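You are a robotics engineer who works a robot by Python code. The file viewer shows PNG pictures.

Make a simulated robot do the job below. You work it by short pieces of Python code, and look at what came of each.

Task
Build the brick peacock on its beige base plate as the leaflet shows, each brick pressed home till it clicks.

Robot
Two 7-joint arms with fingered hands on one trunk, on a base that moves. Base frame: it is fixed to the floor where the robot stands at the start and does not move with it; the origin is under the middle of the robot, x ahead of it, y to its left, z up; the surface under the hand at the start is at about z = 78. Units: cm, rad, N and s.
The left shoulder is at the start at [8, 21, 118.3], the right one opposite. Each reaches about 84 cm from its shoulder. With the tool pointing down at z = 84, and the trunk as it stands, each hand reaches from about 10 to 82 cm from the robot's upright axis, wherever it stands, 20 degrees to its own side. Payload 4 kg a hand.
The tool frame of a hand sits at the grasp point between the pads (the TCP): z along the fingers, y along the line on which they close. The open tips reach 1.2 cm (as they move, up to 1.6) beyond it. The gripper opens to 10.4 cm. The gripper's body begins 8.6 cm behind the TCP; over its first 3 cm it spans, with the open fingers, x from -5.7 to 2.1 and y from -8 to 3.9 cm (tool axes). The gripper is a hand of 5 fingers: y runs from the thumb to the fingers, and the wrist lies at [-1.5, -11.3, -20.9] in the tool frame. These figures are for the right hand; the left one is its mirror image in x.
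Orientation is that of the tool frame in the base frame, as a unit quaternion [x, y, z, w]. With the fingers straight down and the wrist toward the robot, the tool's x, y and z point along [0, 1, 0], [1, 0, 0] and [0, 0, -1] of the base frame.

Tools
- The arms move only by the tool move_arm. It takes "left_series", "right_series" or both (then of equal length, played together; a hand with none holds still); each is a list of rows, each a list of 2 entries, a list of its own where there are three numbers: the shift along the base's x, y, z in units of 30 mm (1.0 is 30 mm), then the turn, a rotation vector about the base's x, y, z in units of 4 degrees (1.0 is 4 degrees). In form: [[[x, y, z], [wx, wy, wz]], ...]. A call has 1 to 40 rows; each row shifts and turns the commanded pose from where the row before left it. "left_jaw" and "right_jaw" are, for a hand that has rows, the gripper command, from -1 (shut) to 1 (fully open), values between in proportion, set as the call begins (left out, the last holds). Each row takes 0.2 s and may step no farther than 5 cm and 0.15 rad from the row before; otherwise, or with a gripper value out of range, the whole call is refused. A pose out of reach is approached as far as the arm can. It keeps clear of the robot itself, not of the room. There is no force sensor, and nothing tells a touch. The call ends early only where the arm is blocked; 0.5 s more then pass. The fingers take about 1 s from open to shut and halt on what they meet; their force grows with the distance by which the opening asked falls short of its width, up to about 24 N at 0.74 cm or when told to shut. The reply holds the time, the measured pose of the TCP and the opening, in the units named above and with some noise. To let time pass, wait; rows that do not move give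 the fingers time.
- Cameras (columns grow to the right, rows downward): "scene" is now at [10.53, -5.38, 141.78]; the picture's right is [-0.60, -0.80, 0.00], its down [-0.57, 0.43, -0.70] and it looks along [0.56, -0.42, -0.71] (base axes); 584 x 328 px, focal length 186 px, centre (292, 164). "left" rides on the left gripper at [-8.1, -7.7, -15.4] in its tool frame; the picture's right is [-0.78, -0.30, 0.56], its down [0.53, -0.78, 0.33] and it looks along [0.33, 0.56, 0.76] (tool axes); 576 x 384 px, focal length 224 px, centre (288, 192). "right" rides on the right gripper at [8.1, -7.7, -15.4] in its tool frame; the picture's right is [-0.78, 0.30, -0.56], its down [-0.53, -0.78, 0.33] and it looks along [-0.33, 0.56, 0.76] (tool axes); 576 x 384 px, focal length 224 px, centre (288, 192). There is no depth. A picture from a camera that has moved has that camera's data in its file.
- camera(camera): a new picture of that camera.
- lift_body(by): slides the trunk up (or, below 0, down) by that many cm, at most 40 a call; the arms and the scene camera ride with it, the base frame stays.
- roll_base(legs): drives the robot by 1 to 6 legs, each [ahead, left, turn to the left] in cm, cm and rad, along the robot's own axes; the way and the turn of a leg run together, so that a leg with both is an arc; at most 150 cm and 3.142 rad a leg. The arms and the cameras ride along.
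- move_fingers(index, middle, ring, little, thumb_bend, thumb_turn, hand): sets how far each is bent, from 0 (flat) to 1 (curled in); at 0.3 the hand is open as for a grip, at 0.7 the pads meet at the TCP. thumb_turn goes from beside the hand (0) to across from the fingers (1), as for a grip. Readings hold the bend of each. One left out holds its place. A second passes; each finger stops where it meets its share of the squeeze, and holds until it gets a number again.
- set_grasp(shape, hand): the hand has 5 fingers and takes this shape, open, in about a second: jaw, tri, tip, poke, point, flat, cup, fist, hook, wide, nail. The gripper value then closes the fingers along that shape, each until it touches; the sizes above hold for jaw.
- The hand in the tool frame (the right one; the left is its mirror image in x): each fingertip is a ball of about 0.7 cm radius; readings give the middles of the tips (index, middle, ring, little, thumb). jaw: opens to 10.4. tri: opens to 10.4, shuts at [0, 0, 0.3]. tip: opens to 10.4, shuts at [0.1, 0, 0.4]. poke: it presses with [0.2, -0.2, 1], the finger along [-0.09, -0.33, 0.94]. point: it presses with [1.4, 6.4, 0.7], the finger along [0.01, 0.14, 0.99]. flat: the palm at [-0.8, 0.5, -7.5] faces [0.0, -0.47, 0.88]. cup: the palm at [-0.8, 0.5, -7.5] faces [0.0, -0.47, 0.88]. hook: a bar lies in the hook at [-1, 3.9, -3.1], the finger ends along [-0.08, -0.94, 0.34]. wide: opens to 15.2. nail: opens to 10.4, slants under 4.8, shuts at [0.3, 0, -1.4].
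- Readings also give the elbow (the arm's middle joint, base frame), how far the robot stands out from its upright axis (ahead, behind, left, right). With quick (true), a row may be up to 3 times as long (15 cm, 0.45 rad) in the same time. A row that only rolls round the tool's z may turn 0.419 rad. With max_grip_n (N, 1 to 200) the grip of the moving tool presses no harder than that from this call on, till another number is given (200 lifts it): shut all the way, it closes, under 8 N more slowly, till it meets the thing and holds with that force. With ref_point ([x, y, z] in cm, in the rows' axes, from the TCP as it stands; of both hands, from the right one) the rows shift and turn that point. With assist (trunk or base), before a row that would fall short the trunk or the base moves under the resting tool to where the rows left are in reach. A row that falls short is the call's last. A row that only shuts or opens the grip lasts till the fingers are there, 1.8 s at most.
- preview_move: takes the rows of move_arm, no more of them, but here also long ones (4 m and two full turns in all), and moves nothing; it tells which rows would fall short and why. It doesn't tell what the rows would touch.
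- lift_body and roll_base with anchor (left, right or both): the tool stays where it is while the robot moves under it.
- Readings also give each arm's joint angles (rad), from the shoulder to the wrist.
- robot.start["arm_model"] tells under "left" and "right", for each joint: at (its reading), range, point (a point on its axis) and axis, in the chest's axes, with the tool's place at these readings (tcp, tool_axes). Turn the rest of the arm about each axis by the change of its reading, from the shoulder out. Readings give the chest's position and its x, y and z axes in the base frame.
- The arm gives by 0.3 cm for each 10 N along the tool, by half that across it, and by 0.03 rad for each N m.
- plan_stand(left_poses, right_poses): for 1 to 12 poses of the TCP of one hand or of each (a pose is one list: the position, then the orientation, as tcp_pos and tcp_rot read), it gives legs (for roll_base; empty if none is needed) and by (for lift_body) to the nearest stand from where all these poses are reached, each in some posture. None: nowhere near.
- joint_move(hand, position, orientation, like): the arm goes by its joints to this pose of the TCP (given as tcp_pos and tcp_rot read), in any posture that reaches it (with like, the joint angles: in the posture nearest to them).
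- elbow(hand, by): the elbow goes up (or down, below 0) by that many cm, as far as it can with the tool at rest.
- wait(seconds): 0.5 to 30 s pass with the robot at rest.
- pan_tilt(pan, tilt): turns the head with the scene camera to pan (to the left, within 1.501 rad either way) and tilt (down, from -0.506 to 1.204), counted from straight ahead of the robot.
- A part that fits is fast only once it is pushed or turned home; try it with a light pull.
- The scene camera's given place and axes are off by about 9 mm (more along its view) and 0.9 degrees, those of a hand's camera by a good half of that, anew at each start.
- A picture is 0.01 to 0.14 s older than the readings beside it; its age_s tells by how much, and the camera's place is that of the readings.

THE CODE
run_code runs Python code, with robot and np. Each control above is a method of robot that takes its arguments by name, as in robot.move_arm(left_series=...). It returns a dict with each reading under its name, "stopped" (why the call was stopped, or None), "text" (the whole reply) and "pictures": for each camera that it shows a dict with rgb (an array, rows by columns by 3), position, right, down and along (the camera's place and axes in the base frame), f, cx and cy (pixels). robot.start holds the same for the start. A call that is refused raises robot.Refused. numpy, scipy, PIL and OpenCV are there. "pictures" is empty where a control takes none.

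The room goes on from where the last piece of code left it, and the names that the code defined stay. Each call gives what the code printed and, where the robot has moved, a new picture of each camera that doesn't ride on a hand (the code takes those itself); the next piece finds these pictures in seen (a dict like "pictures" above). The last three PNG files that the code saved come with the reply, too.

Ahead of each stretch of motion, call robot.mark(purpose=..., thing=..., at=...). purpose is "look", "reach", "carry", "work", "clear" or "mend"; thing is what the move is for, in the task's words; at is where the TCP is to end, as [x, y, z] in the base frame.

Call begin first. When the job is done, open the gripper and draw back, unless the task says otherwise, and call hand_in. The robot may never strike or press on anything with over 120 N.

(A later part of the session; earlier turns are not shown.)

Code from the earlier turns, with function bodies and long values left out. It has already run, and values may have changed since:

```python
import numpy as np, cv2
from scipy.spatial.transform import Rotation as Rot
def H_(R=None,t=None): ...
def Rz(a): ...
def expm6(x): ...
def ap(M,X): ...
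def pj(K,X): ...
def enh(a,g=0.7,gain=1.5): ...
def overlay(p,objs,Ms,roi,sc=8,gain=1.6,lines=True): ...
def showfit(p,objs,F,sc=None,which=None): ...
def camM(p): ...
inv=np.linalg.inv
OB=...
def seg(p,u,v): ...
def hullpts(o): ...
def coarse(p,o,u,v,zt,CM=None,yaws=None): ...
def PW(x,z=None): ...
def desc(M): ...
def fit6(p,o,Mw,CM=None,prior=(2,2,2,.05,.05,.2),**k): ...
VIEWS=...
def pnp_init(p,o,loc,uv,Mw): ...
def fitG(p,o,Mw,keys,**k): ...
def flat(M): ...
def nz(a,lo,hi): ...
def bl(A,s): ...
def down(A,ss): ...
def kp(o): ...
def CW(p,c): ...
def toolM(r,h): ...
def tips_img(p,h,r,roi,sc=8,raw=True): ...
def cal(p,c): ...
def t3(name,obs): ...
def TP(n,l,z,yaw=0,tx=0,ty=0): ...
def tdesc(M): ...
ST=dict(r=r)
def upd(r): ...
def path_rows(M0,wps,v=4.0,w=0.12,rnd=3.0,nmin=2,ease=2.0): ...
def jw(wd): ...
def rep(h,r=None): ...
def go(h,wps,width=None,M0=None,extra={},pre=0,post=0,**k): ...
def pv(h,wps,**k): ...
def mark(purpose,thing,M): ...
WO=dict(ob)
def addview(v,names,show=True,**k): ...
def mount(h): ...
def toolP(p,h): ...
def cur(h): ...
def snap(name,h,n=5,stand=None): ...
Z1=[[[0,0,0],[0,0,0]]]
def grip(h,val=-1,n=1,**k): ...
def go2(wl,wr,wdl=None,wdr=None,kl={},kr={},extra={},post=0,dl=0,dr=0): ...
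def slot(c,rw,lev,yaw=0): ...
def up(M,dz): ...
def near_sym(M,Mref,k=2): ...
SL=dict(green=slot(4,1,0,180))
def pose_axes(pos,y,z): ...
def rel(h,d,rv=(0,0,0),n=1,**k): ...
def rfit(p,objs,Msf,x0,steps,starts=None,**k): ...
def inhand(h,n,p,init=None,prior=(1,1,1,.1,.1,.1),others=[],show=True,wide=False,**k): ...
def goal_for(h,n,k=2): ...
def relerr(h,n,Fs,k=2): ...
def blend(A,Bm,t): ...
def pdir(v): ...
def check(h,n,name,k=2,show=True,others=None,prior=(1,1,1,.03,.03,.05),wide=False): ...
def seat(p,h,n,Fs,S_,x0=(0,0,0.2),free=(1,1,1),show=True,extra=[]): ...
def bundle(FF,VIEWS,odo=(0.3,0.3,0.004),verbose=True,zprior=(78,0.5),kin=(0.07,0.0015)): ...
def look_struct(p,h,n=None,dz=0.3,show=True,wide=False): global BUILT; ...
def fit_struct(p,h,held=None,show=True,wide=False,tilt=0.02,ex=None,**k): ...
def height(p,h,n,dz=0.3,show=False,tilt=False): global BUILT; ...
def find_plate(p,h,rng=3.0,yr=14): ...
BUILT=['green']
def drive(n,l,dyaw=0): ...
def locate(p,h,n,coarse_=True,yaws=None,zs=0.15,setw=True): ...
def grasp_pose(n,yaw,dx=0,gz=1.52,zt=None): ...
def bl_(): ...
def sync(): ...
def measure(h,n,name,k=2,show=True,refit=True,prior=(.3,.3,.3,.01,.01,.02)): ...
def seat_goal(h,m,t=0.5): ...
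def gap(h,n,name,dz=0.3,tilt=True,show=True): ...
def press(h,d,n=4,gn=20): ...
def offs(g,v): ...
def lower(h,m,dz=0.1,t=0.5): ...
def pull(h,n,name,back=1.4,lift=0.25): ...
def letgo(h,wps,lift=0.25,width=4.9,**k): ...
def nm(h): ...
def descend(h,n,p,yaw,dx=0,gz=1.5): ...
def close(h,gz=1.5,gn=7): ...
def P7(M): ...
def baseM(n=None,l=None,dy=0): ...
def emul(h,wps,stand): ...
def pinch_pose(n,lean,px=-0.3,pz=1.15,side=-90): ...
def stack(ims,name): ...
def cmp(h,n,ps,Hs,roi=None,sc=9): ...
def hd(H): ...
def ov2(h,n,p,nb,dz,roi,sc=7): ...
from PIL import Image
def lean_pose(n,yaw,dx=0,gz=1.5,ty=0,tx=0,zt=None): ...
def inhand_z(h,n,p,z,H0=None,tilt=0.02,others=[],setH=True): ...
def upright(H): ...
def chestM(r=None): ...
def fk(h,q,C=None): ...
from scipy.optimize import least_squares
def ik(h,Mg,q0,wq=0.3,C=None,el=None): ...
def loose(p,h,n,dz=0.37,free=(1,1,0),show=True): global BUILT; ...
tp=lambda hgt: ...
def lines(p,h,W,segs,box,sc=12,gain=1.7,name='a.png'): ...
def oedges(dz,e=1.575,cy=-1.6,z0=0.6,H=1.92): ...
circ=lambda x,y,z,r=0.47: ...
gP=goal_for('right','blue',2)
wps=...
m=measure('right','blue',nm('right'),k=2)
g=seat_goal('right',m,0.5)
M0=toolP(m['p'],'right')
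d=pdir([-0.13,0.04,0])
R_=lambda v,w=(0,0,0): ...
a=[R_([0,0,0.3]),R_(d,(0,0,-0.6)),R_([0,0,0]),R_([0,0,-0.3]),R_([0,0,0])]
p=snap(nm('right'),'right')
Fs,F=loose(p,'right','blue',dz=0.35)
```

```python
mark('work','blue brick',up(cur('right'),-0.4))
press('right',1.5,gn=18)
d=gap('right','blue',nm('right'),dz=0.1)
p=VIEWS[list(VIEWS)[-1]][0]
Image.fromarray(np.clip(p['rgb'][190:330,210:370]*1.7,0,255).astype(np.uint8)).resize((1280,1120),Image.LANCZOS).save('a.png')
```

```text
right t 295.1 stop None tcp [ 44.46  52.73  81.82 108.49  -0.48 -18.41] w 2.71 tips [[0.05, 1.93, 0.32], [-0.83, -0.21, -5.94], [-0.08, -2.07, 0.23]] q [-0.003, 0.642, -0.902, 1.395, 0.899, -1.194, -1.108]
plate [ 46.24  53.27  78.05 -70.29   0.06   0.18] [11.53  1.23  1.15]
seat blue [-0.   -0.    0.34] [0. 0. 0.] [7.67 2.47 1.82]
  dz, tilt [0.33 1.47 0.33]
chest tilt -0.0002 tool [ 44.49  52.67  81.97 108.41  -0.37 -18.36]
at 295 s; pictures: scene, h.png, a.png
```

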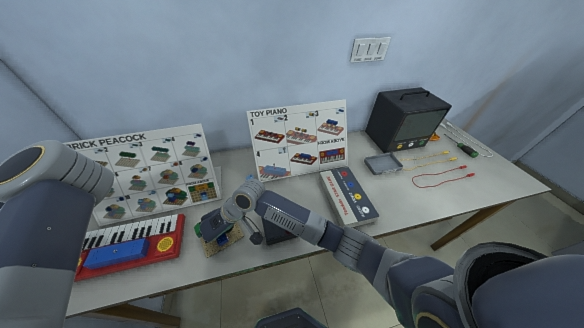

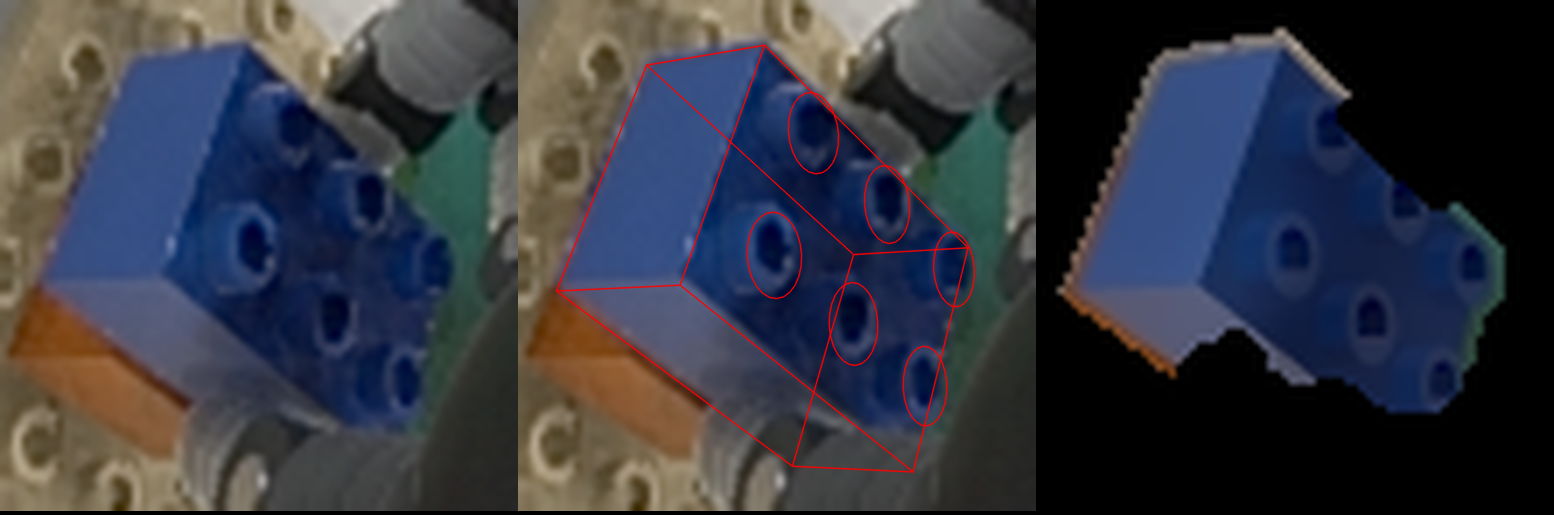

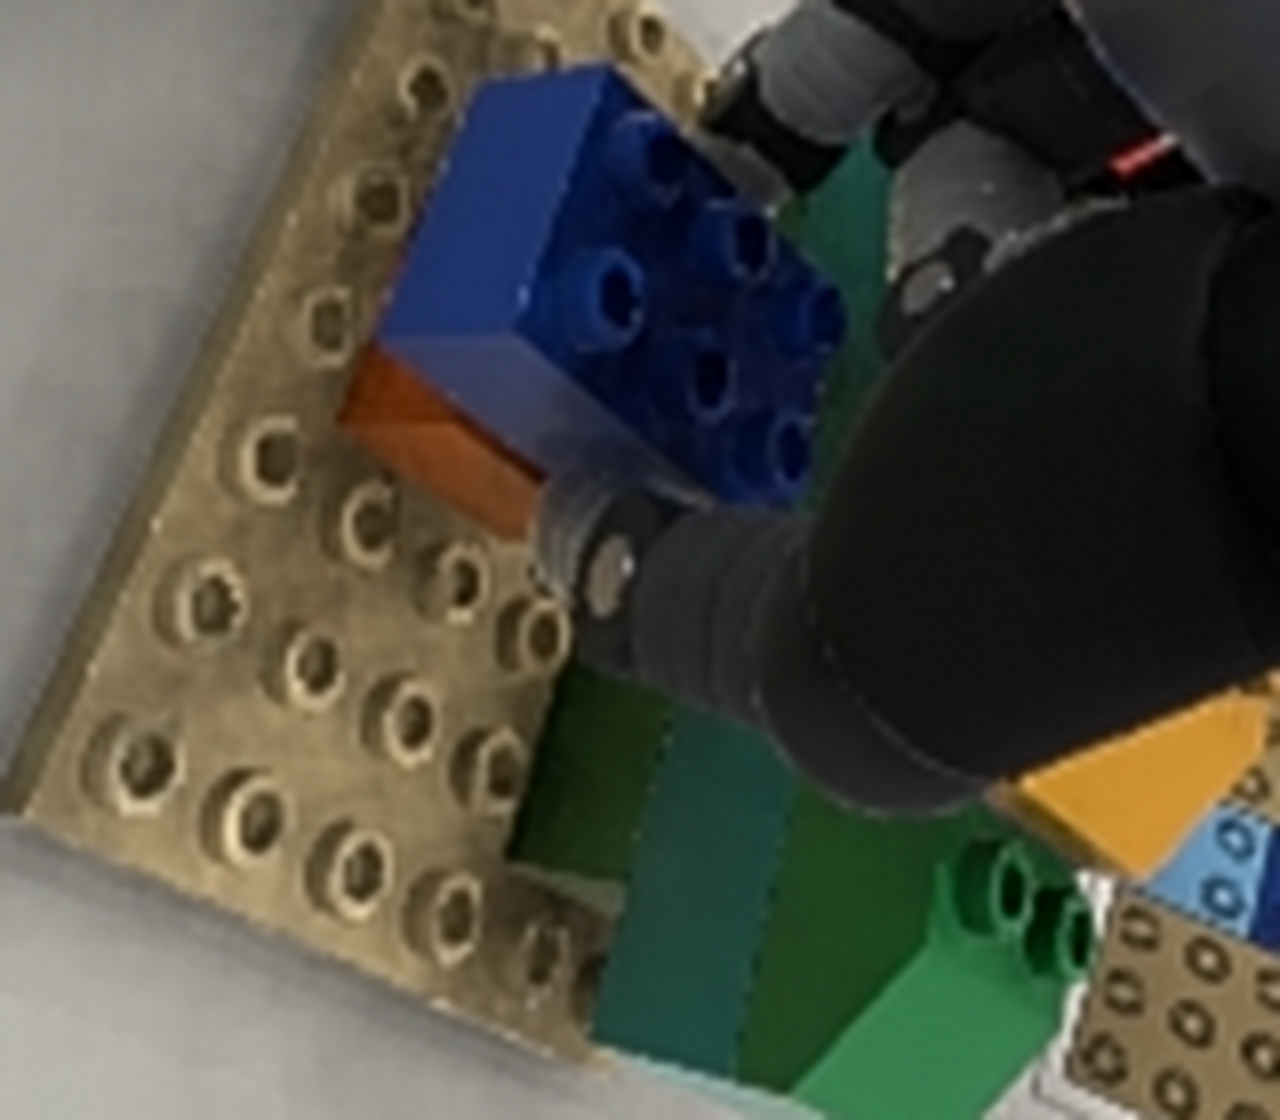

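```python
Fs,F=loose(p,'right','blue',free=(1,1,1));Fs,F=loose(p,'right','blue',dz=0.35)
print(ap(inv(Fs['W'])@toolP(p,'right'),np.array(ST['r']['right_fingertips'])))
ks=list(VIEWS)[-12:]
for k in ks:
    q,h,s=VIEWS[k];print(k,h,q['r']['time'],np.round(tdesc(toolP(q,h)),2),q['r']['chest axes'][0][2])
```

```text
plate [ 46.24  53.27  78.05 -70.3    0.04   0.15] [11.56  1.24  1.16]
right,back [-0.08  0.03] dz 0.2816520107023569 rot [ 0.18 -0.21 -0.7 ] [6.76 2.04 1.43]
plate [ 46.24  53.27  78.05 -70.3    0.04   0.15] [11.56  1.24  1.16]
right,back [-0.02 -0.05] dz 0.35 rot [-0.01 -0.34 -0.68] [6.98 2.02 1.46]
[[-1.96 -1.73  3.61]
 [ 0.19 -2.9   9.82]
 [ 0.44 -1.49 10.87]
 [ 0.54 -0.53 11.7 ]
 [ 2.04 -1.73  3.72]]
R118 right 262.9 [ 44.8   52.71  80.36 109.56   0.45 -26.23] -0.0027
R119 right 264.1 [ 44.55  52.8   80.16 109.35   0.11 -26.99] -0.0001
R120 right 267.6 [ 44.4   52.86  82.83 109.39   0.46 -26.25] -0.0028
R121 right 271.1 [ 44.53  52.66  81.97 109.51  -0.3  -16.67] -0.0005
R122 right 272.4 [ 44.49  52.75  81.82 109.41  -0.37 -17.05] 0.0007
R123 right 278.6 [ 42.53 -13.96  84.02 -68.35   0.24 -17.1 ] -0.0027
R124 right 281.2 [ 41.91 -13.71  79.34 -68.27   0.07 -17.96] -0.0026
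R125 right 284.4 [ 42.08 -13.76  83.32 -68.35   0.17 -17.83] -0.0026
R126 right 290.7 [ 43.83  52.45  84.69 109.65   0.52 -17.49] -0.0029
R127 right 292.5 [ 44.51  52.57  82.29 109.66  -0.06 -17.79] -0.0026
R128 right 293.9 [ 44.5   52.59  82.22 108.6    0.05 -17.63] -0.0026
R129 right 295.1 [ 44.49  52.67  81.97 108.41  -0.37 -18.36] -0.0002
at 295 s; pictures: h.png
```

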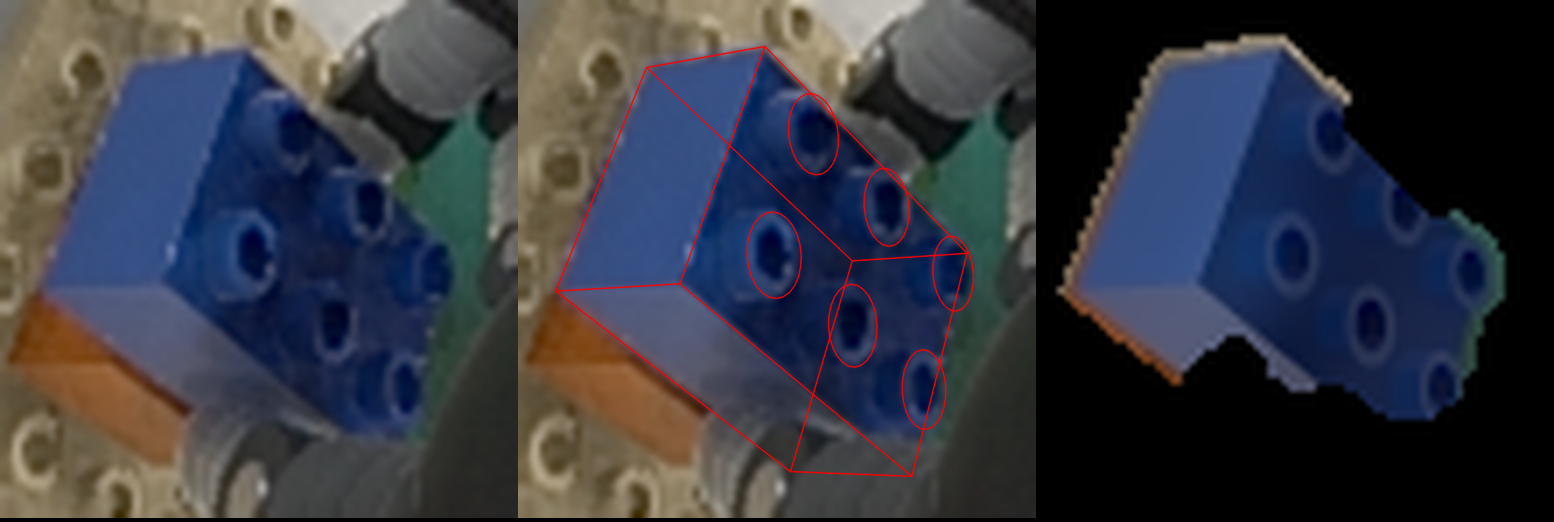

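```python
r=upd(robot.move_arm(right_series=Z1+[[[0,0,-0.8/9],[0,0,0]]]*3+Z1,right_jaw=-1,max_grip_n=24));rep('right')
d=gap('right','blue',nm('right'),dz=0.1)
p=VIEWS[list(VIEWS)[-1]][0]
print(ap(inv(WO['plate'])@toolP(p,'right'),np.array(ST['r']['right_fingertips'])))
Image.fromarray(np.clip(p['rgb'][190:330,210:370]*1.7,0,255).astype(np.uint8)).resize((1280,1120),Image.LANCZOS).save('a.png')
```

```text
right t 296.5 stop None tcp [ 44.51  52.83  81.1  108.48  -0.4  -18.55] w 2.23 tips [[0.09, 1.3, 0.3], [-0.83, -0.21, -5.94], [-0.31, -1.74, 0.16]] q [-0.005, 0.632, -0.904, 1.382, 0.894, -1.176, -1.119]
plate [ 46.15  53.18  77.94 -68.24   0.26   0.17] [12.1   1.38  1.32]
seat blue [0.   0.   0.56] [0.   0.   0.01] [7.7  3.25 2.23]
  dz, tilt [  0.62 -18.42   1.71]
chest tilt -0.0003 tool [ 44.35  52.83  81.07 108.27  -0.41 -18.5 ]
[[-1.66 -1.71  2.83]
 [-0.2  -2.89  9.04]
 [ 0.09 -1.49 10.08]
 [ 0.23 -0.53 10.92]
 [ 1.4  -1.56  3.08]]
at 297 s; pictures: scene, h.png, a.png
```

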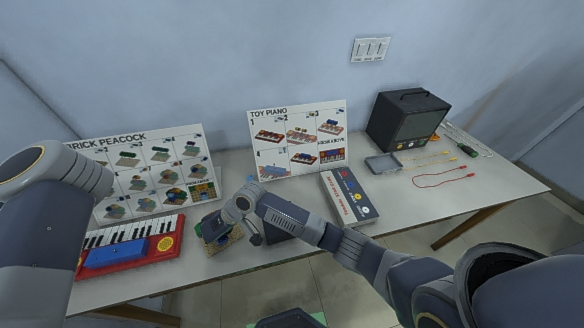

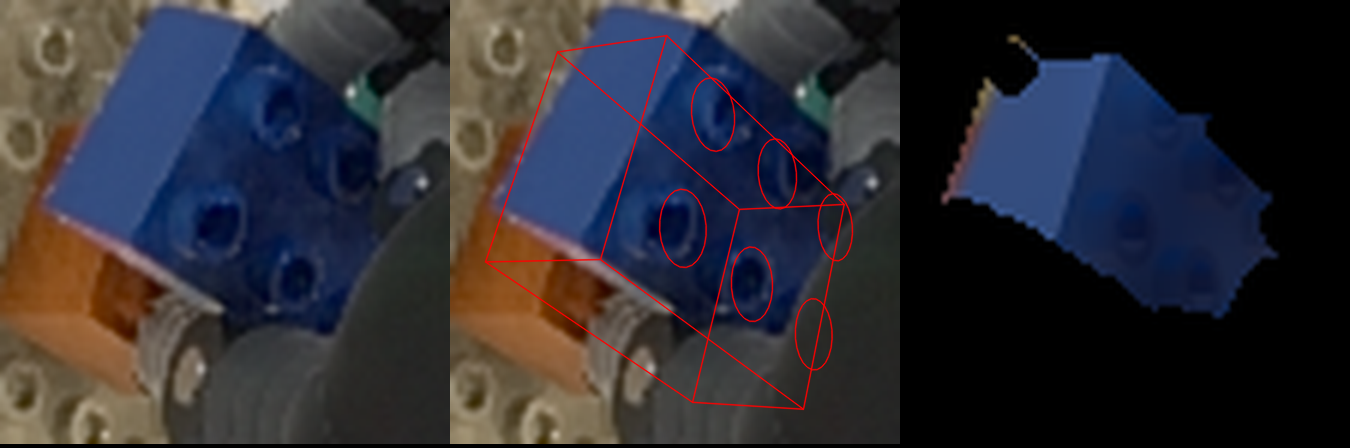

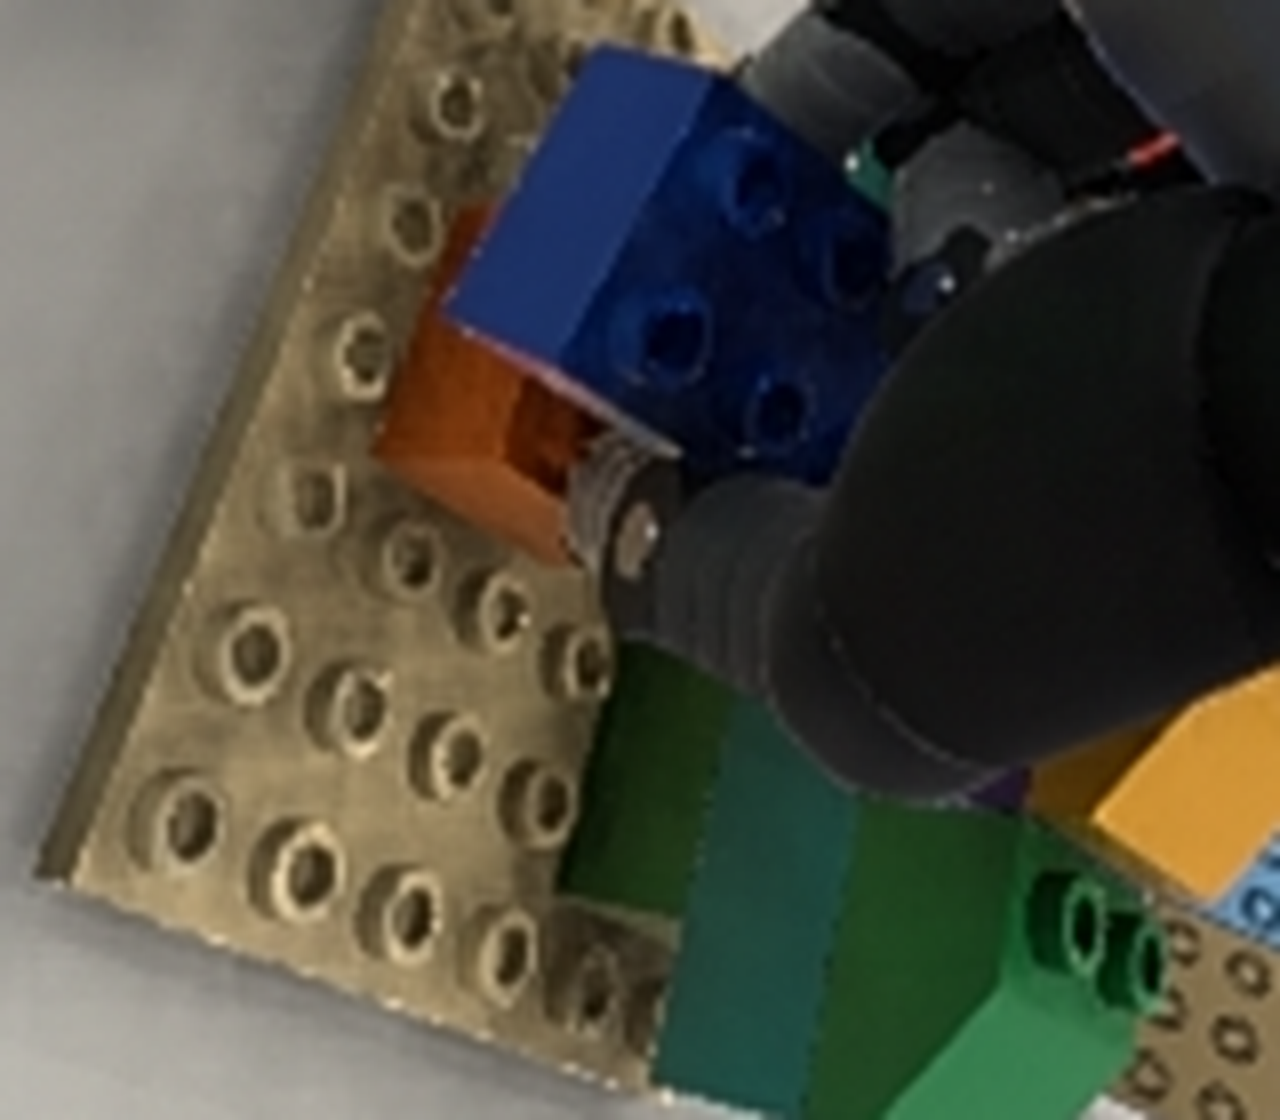

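```python
Fs=fit_struct(p,'right',show=False,ex=None,wide=True);WO['plate']=Fs['W']
M=Fs['Ms'][0];S0=SL['blue'];K=(p['f'],p['cx'],p['cy'])
print(S0)
# hand-picked corners and stud tops (8x crop from 210,190) -> plate-aligned brick coordinates
uv=np.array([[447,312],[600,45],[728,70],[562,372],[678,335],[762,188],[780,408],[855,262]])/8+[210,190]
e=1.575;f=2.375
P3=np.array([[e,-f,0],[-e,-f,0],[-e,-f,1.92],[e,-f,1.92],[.8,-1.6,2.37],[-.8,-1.6,2.37],[.8,0,2.37],[-.8,0,2.37]])
fx=lambda x:H_(Rot.from_rotvec(x[3:]).as_matrix(),S0[:3,3]+x[:3])
s=least_squares(lambda x:(pj(K,ap(M@fx(x),P3))-uv).ravel(),np.r_[0,0,1,0,.3,0]);print(s.x[:3],np.degrees(s.x[3:]),np.abs(s.fun).max())
B0=fx(s.x)@H_(S0[:3,:3]);names=['plate']+BUILT
F=rfit(p,[OB['blue']]+[OB[b] for b in names],lambda x:[M@B0@expm6(x)]+[M]+[M@SL[b] for b in BUILT],np.zeros(6),[.03,.03,.04,.012,.012,.012],prior=(.5,.5,.5,.1,.1,.1),focus=[0])
Bp=inv(M)@F['Ms'][0];Ba=Bp@inv(H_(S0[:3,:3]));print(Ba[:3,3]-S0[:3,3],Rot.from_matrix(Ba[:3,:3]).as_rotvec(degrees=True),F['rms'])
print(ap(Ba,[[e,-f,0],[-e,-f,0],[e,f,0],[-e,f,0],[e,0,1.92],[-e,0,1.92]]))
print(ap(inv(WO['plate'])@toolP(p,'right'),np.array(ST['r']['right_fingertips'])))
stack([showfit(p,[OB['blue']],F,which=[0])],'h.png')
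```

```text
plate [ 46.16  53.16  77.92 -68.49   0.02  -0.  ] [11.81  1.44  1.12]
[[-0.    1.    0.    0.  ]
 [-1.   -0.    0.   -2.4 ]
 [ 0.    0.    1.    2.52]
 [ 0.    0.    0.    1.  ]]
[-0.91  0.07  0.85] [ 2.07 20.39  2.9 ] 0.752145421610777
[-0.68 -0.2   1.13] [ 3.21 20.01  2.07] [8.05 2.18 1.55]
[[ 0.86 -4.9   2.97]
 [-2.1  -5.04  4.04]
 [ 0.74 -0.16  3.26]
 [-2.22 -0.3   4.33]
 [ 1.46 -2.62  4.92]
 [-1.5  -2.76  5.99]]
[[-1.66 -1.73  2.84]
 [-0.17 -2.92  9.04]
 [ 0.13 -1.53 10.09]
 [ 0.27 -0.57 10.93]
 [ 1.4  -1.57  3.08]]
at 297 s; pictures: h.png
```

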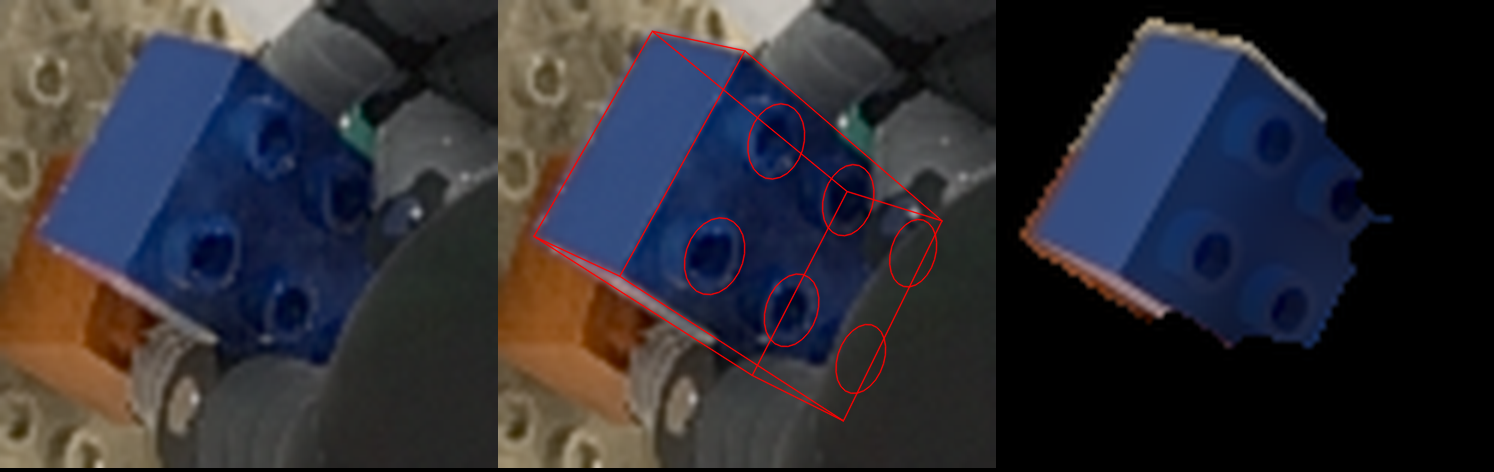

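```python
mark('mend','blue brick',up(cur('right'),1.3))
r=upd(robot.move_arm(right_series=[[[0,0,1.25/9],[0,0,0]]]*3,right_jaw=-1,max_grip_n=2));rep('right')
p=snap(nm('right'),'right')
Image.fromarray(np.clip(p['rgb'][180:320,210:370]*1.7,0,255).astype(np.uint8)).resize((1280,1120),Image.LANCZOS).save('a.png')
```

```text
right t 297.6 stop None tcp [ 44.5   52.63  81.29 108.66   0.07 -17.85] w 2.32 tips [[0.07, 1.44, 0.27], [-0.77, -0.34, -5.62], [-0.13, -1.69, 0.15]] q [-0.007, 0.639, -0.902, 1.386, 0.897, -1.197, -1.112]
at 298 s; pictures: scene, a.png
```

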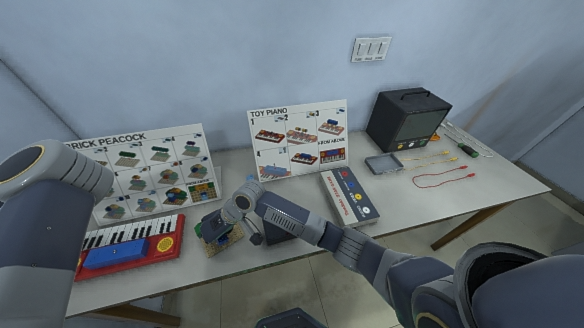

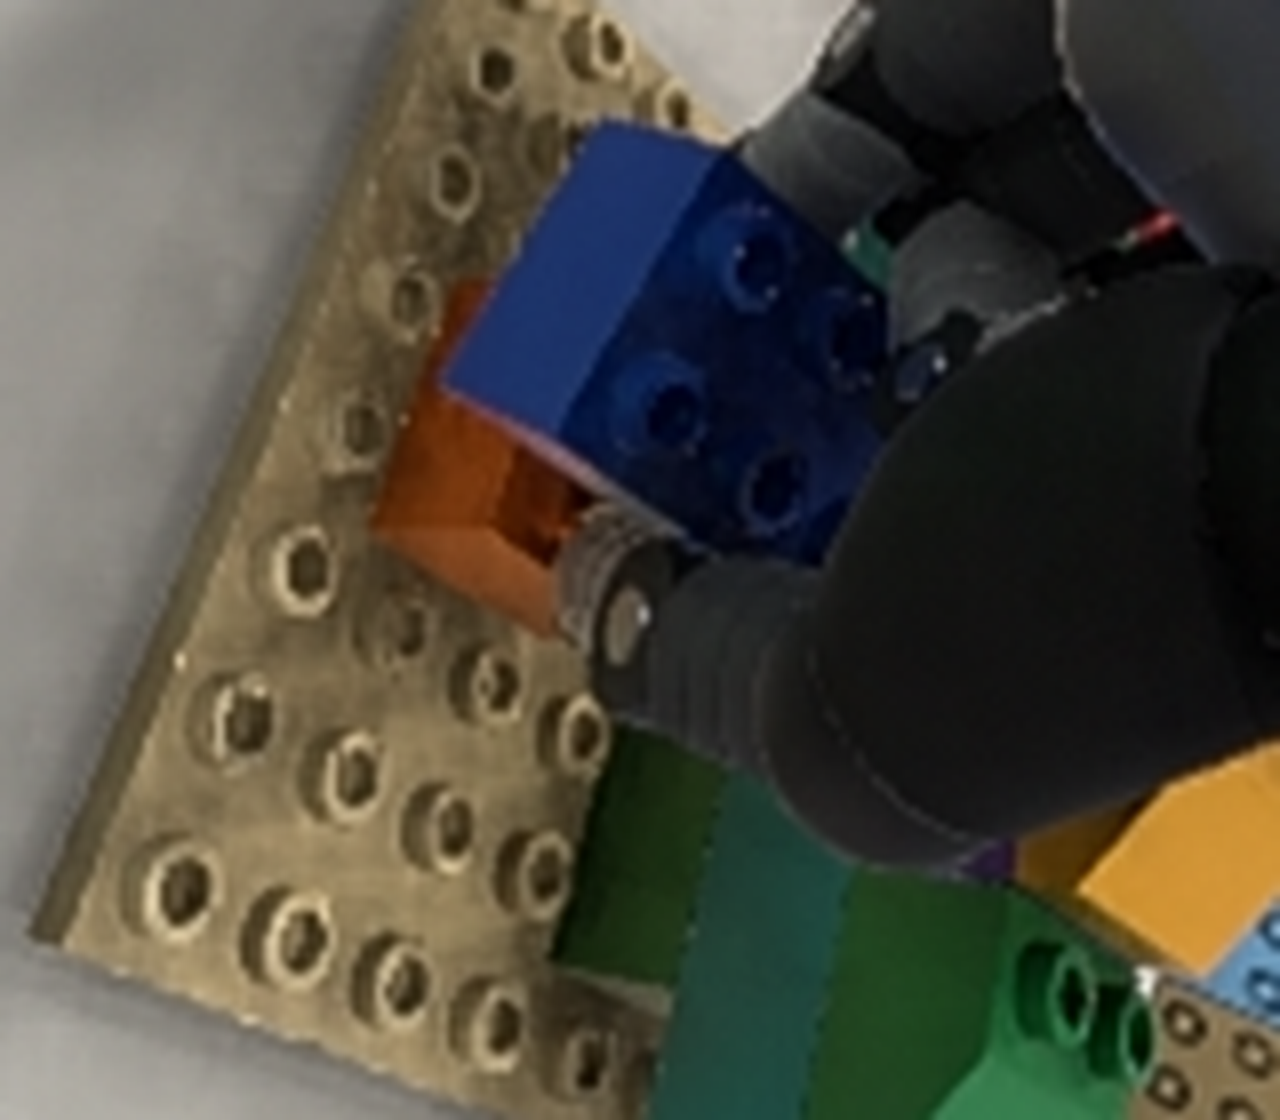

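```python
def blue_pose(p,Bp,h='right'):
    Fs=fit_struct(p,h,show=False);WO['plate']=Fs['W'];M=Fs['Ms'][0];names=['plate']+BUILT
    F=rfit(p,[OB['blue']]+[OB[b] for b in names],lambda x:[M@Bp@expm6(x)]+[M]+[M@SL[b] for b in BUILT],np.zeros(6),[.03,.03,.04,.012,.012,.012],prior=(.5,.5,.5,.2,.2,.2),focus=[0])
    Bn=inv(M)@F['Ms'][0];Ba=Bn@inv(H_(SL['blue'][:3,:3]));print(Ba[:3,3]-SL['blue'][:3,3],Rot.from_matrix(Ba[:3,:3]).as_rotvec(degrees=True),F['rms'])
    print(ap(inv(WO['plate'])@toolP(p,h),np.array(ST['r'][h+'_fingertips']))[[0,4]])
    stack([showfit(p,[OB['blue']],F,which=[0])],'h.png');return Bn
r=upd(robot.move_arm(right_series=Z1*2,right_jaw=jw(3.5)));rep('right')
p=snap(nm('right'),'right')
Image.fromarray(np.clip(p['rgb'][180:320,210:370]*1.7,0,255).astype(np.uint8)).resize((1280,1120),Image.LANCZOS).save('a.png')
S0=SL['blue'];Bp=blue_pose(p,H_(Rot.from_rotvec([0,.17,0]).as_matrix(),S0[:3,3]+[-0.7,-0.1,0.75])@H_(S0[:3,:3]))
```

```text
right t 299.1 stop None tcp [ 44.46  52.61  81.01 108.66   0.25 -17.64] w 3.61 tips [[-0.01, 2.06, 0.32], [-0.77, -0.34, -5.62], [-0.16, -2.38, 0.22]] q [-0.005, 0.635, -0.904, 1.386, 0.892, -1.196, -1.112]
plate [ 46.43  53.15  77.96 -68.34   0.16   0.15] [12.86  1.76  1.43]
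[-0.71 -0.2   0.89] [ 3.28 14.93 -0.34] [8.65 2.22 1.5 ]
[[-2.2  -1.69  2.7 ]
 [ 2.24 -1.82  2.87]]
at 299 s; pictures: scene, a.png, h.png
```

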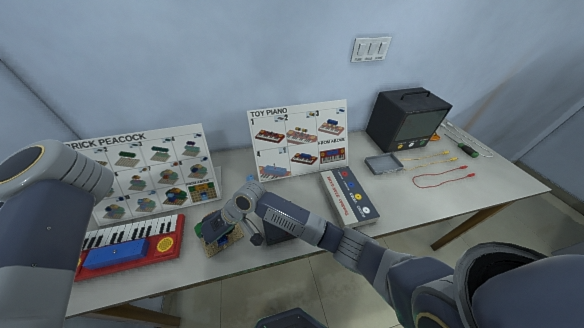

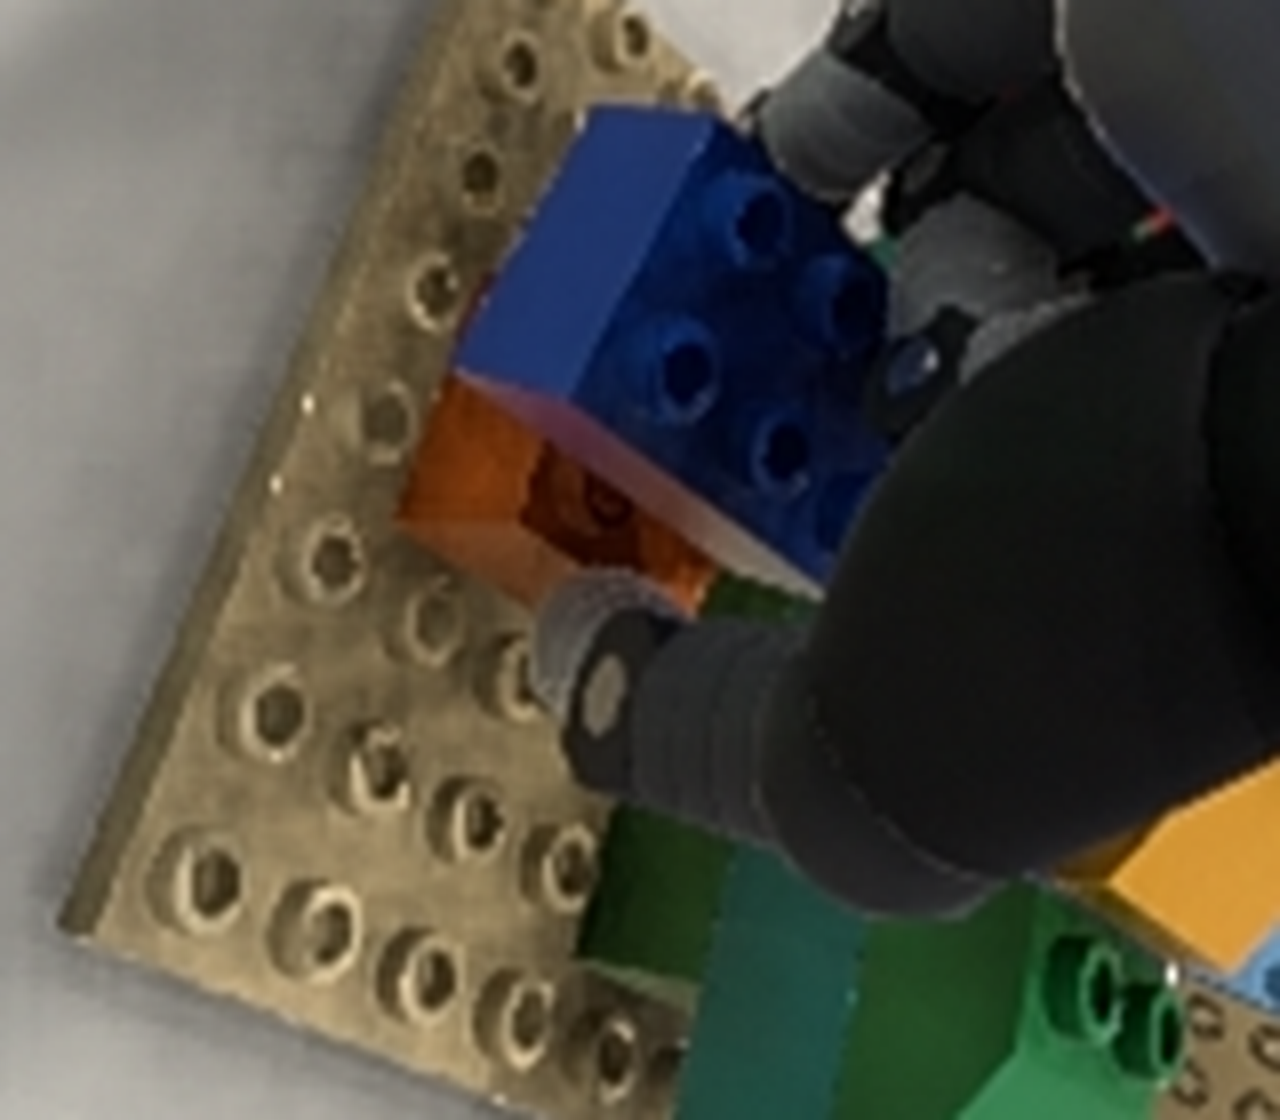

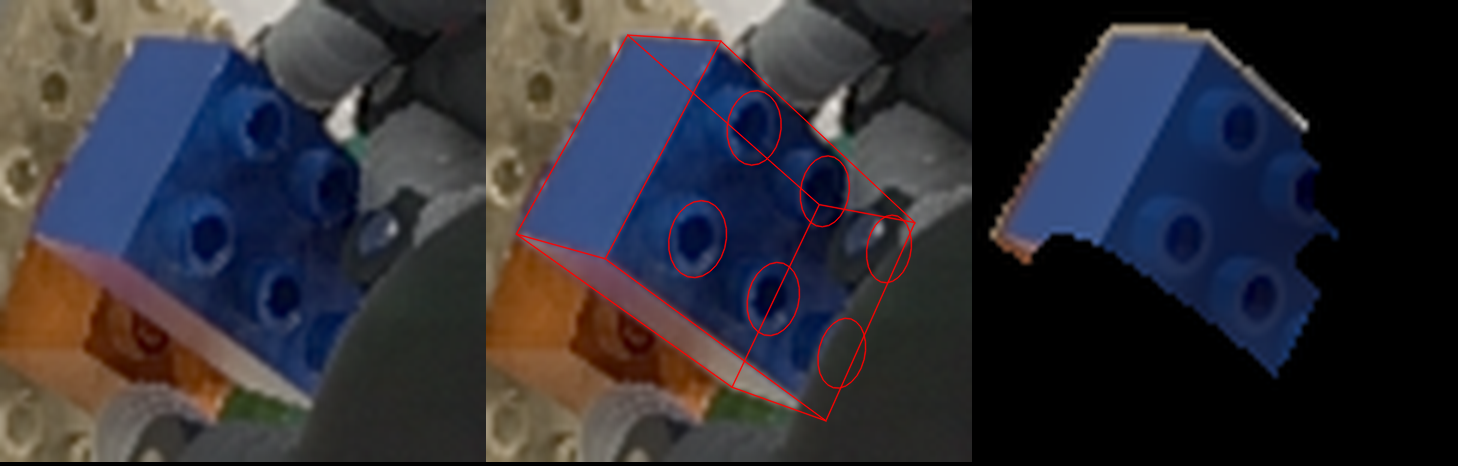

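```python
r=upd(robot.move_arm(right_series=Z1*2,right_jaw=jw(5.0)));rep('right')
p=snap(nm('right'),'right')
Image.fromarray(np.clip(p['rgb'][180:320,210:370]*1.7,0,255).astype(np.uint8)).resize((1280,1120),Image.LANCZOS).save('a.png')
Bp=blue_pose(p,H_(Rot.from_rotvec([0,.03,0]).as_matrix(),S0[:3,3]+[-0.75,-0.15,0.5])@H_(S0[:3,:3]))
```

```text
right t 300.1 stop None tcp [ 44.44  52.63  81.04 108.66   0.25 -17.64] w 5.08 tips [[-0.02, 3.17, 0.38], [-0.89, -0.3, -4.71], [0.01, -3.43, 0.3]] q [-0.005, 0.635, -0.904, 1.386, 0.892, -1.196, -1.112]
plate [ 46.52  53.31  77.93 -69.02   0.15   0.13] [12.54  1.54  1.35]
[-1.12 -0.04 -0.12] [-12.28  -8.28  -6.05] [9.25 2.92 2.07]
[[-3.2  -1.8   2.7 ]
 [ 3.39 -2.13  2.8 ]]
at 300 s; pictures: scene, a.png, h.png
```

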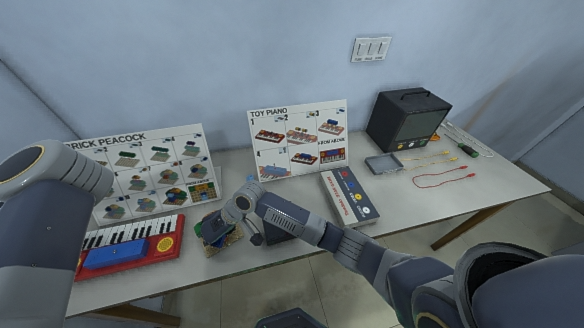

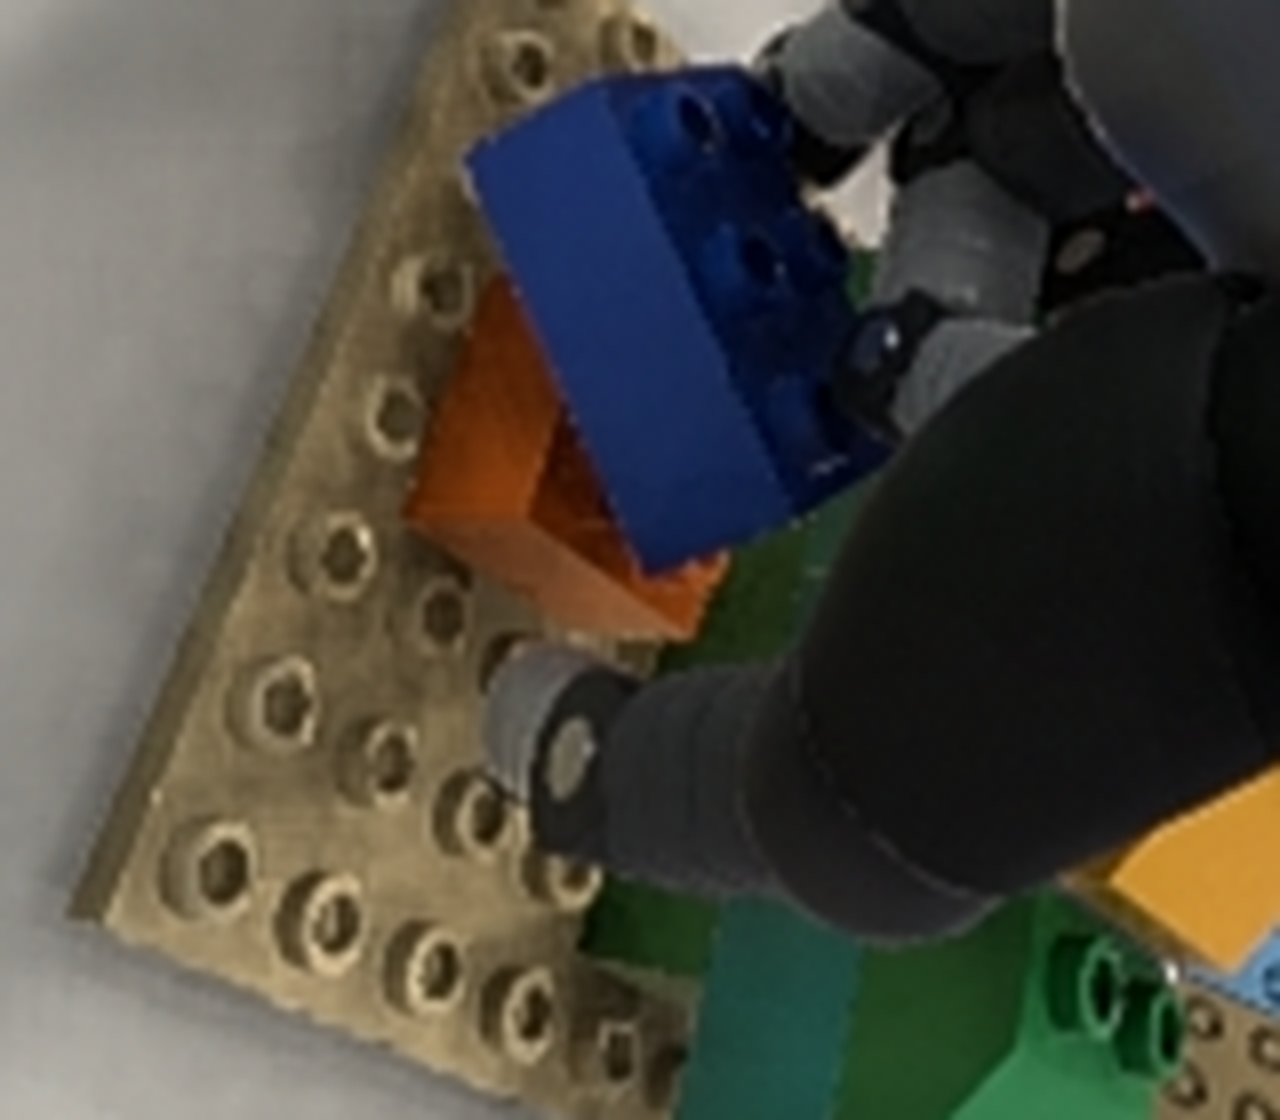

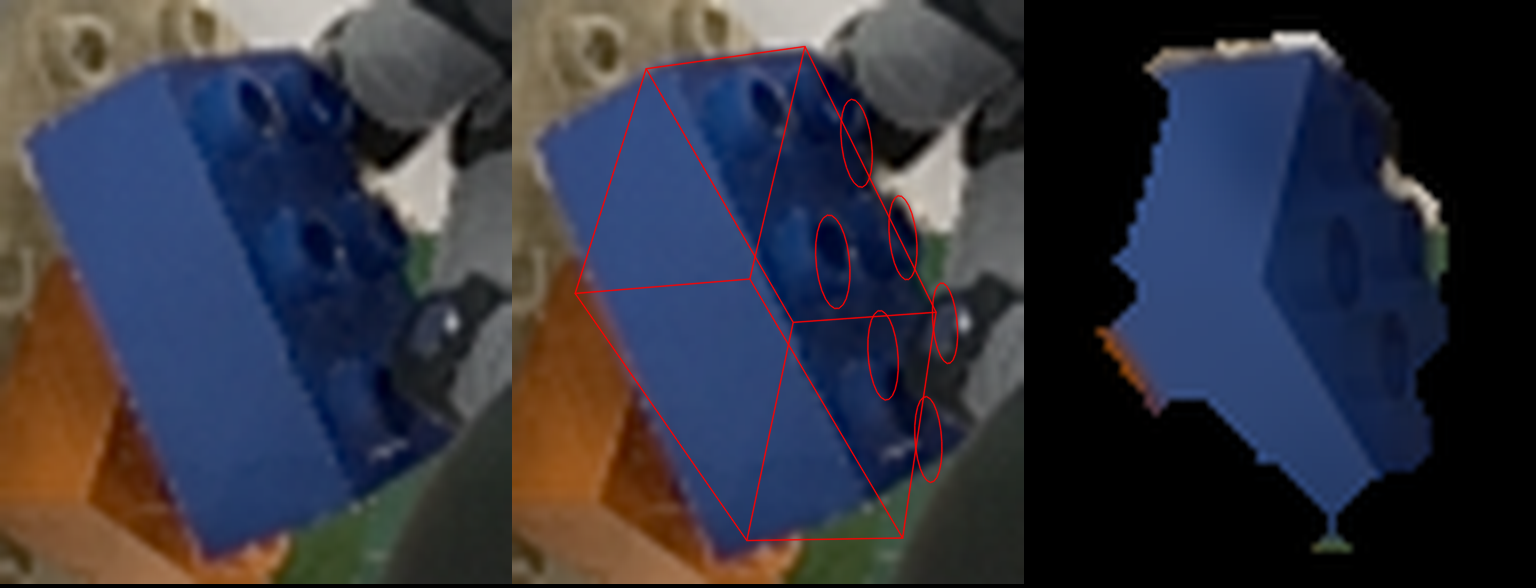

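```python
Fs=fit_struct(p,'right',show=False,wide=True);WO['plate']=Fs['W'];M=Fs['Ms'][0]
uv=np.array([[465,160],[607,78],[793,510],[645,575],[738,66],[697,120],[768,265],[765,110]])/8+[210,180]
P3=np.array([[e,-f,0],[e,-f,1.92],[e,f,1.92],[e,f,0],[-e,-f,1.92],[.8,-1.6,2.37],[.8,0,2.37],[-.8,-1.6,2.37]])
s=least_squares(lambda x:(pj(K,ap(M@fx(x),P3))-uv).ravel(),np.r_[-1,0,.5,0,0,-.6]);print(s.x[:3],np.degrees(s.x[3:]),np.abs(s.fun).max())
Bp=blue_pose(p,fx(s.x)@H_(S0[:3,:3]));Ba=Bp@inv(H_(S0[:3,:3]))
print('bottom corners',ap(Ba,[[e,-f,0],[-e,-f,0],[e,f,0],[-e,f,0]]));print('top',ap(Ba,[[e,-f,1.92],[-e,-f,1.92],[e,f,1.92],[-e,f,1.92]]));print('centre',ap(Ba,[[0,0,1.0]]),'up',Ba[:3,2])
ps=robot.camera(camera='scene')['pictures']['scene']
Image.fromarray(ps['rgb'][190:270,180:280]).resize((1000,800),Image.LANCZOS).save('c.png')
```

```text
plate [ 46.52  53.31  77.93 -69.03   0.15   0.17] [12.55  1.54  1.35]
[-0.94 -0.13  0.04] [ 11.65 -15.95 -48.1 ] 0.6977386514058708
plate [ 46.52  53.31  77.93 -69.03   0.15   0.16] [12.55  1.54  1.35]
[-0.75 -0.37  0.28] [ 11.76 -15.16 -48.57] [8.95 1.83 1.47]
[[-3.2  -1.81  2.7 ]
 [ 3.4  -2.14  2.8 ]]
bottom corners [[-1.44 -5.5   2.36]
 [-3.43 -3.1   1.89]
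 [ 1.93 -2.43  3.7 ]
 [-0.06 -0.04  3.23]]
top [[-2.04 -5.64  4.18]
 [-4.03 -3.24  3.71]
 [ 1.34 -2.57  5.52]
 [-0.66 -0.18  5.05]]
centre [[-1.06 -2.84  3.74]] up [-0.31 -0.07  0.95]
at 300 s; pictures: h.png, c.png
```

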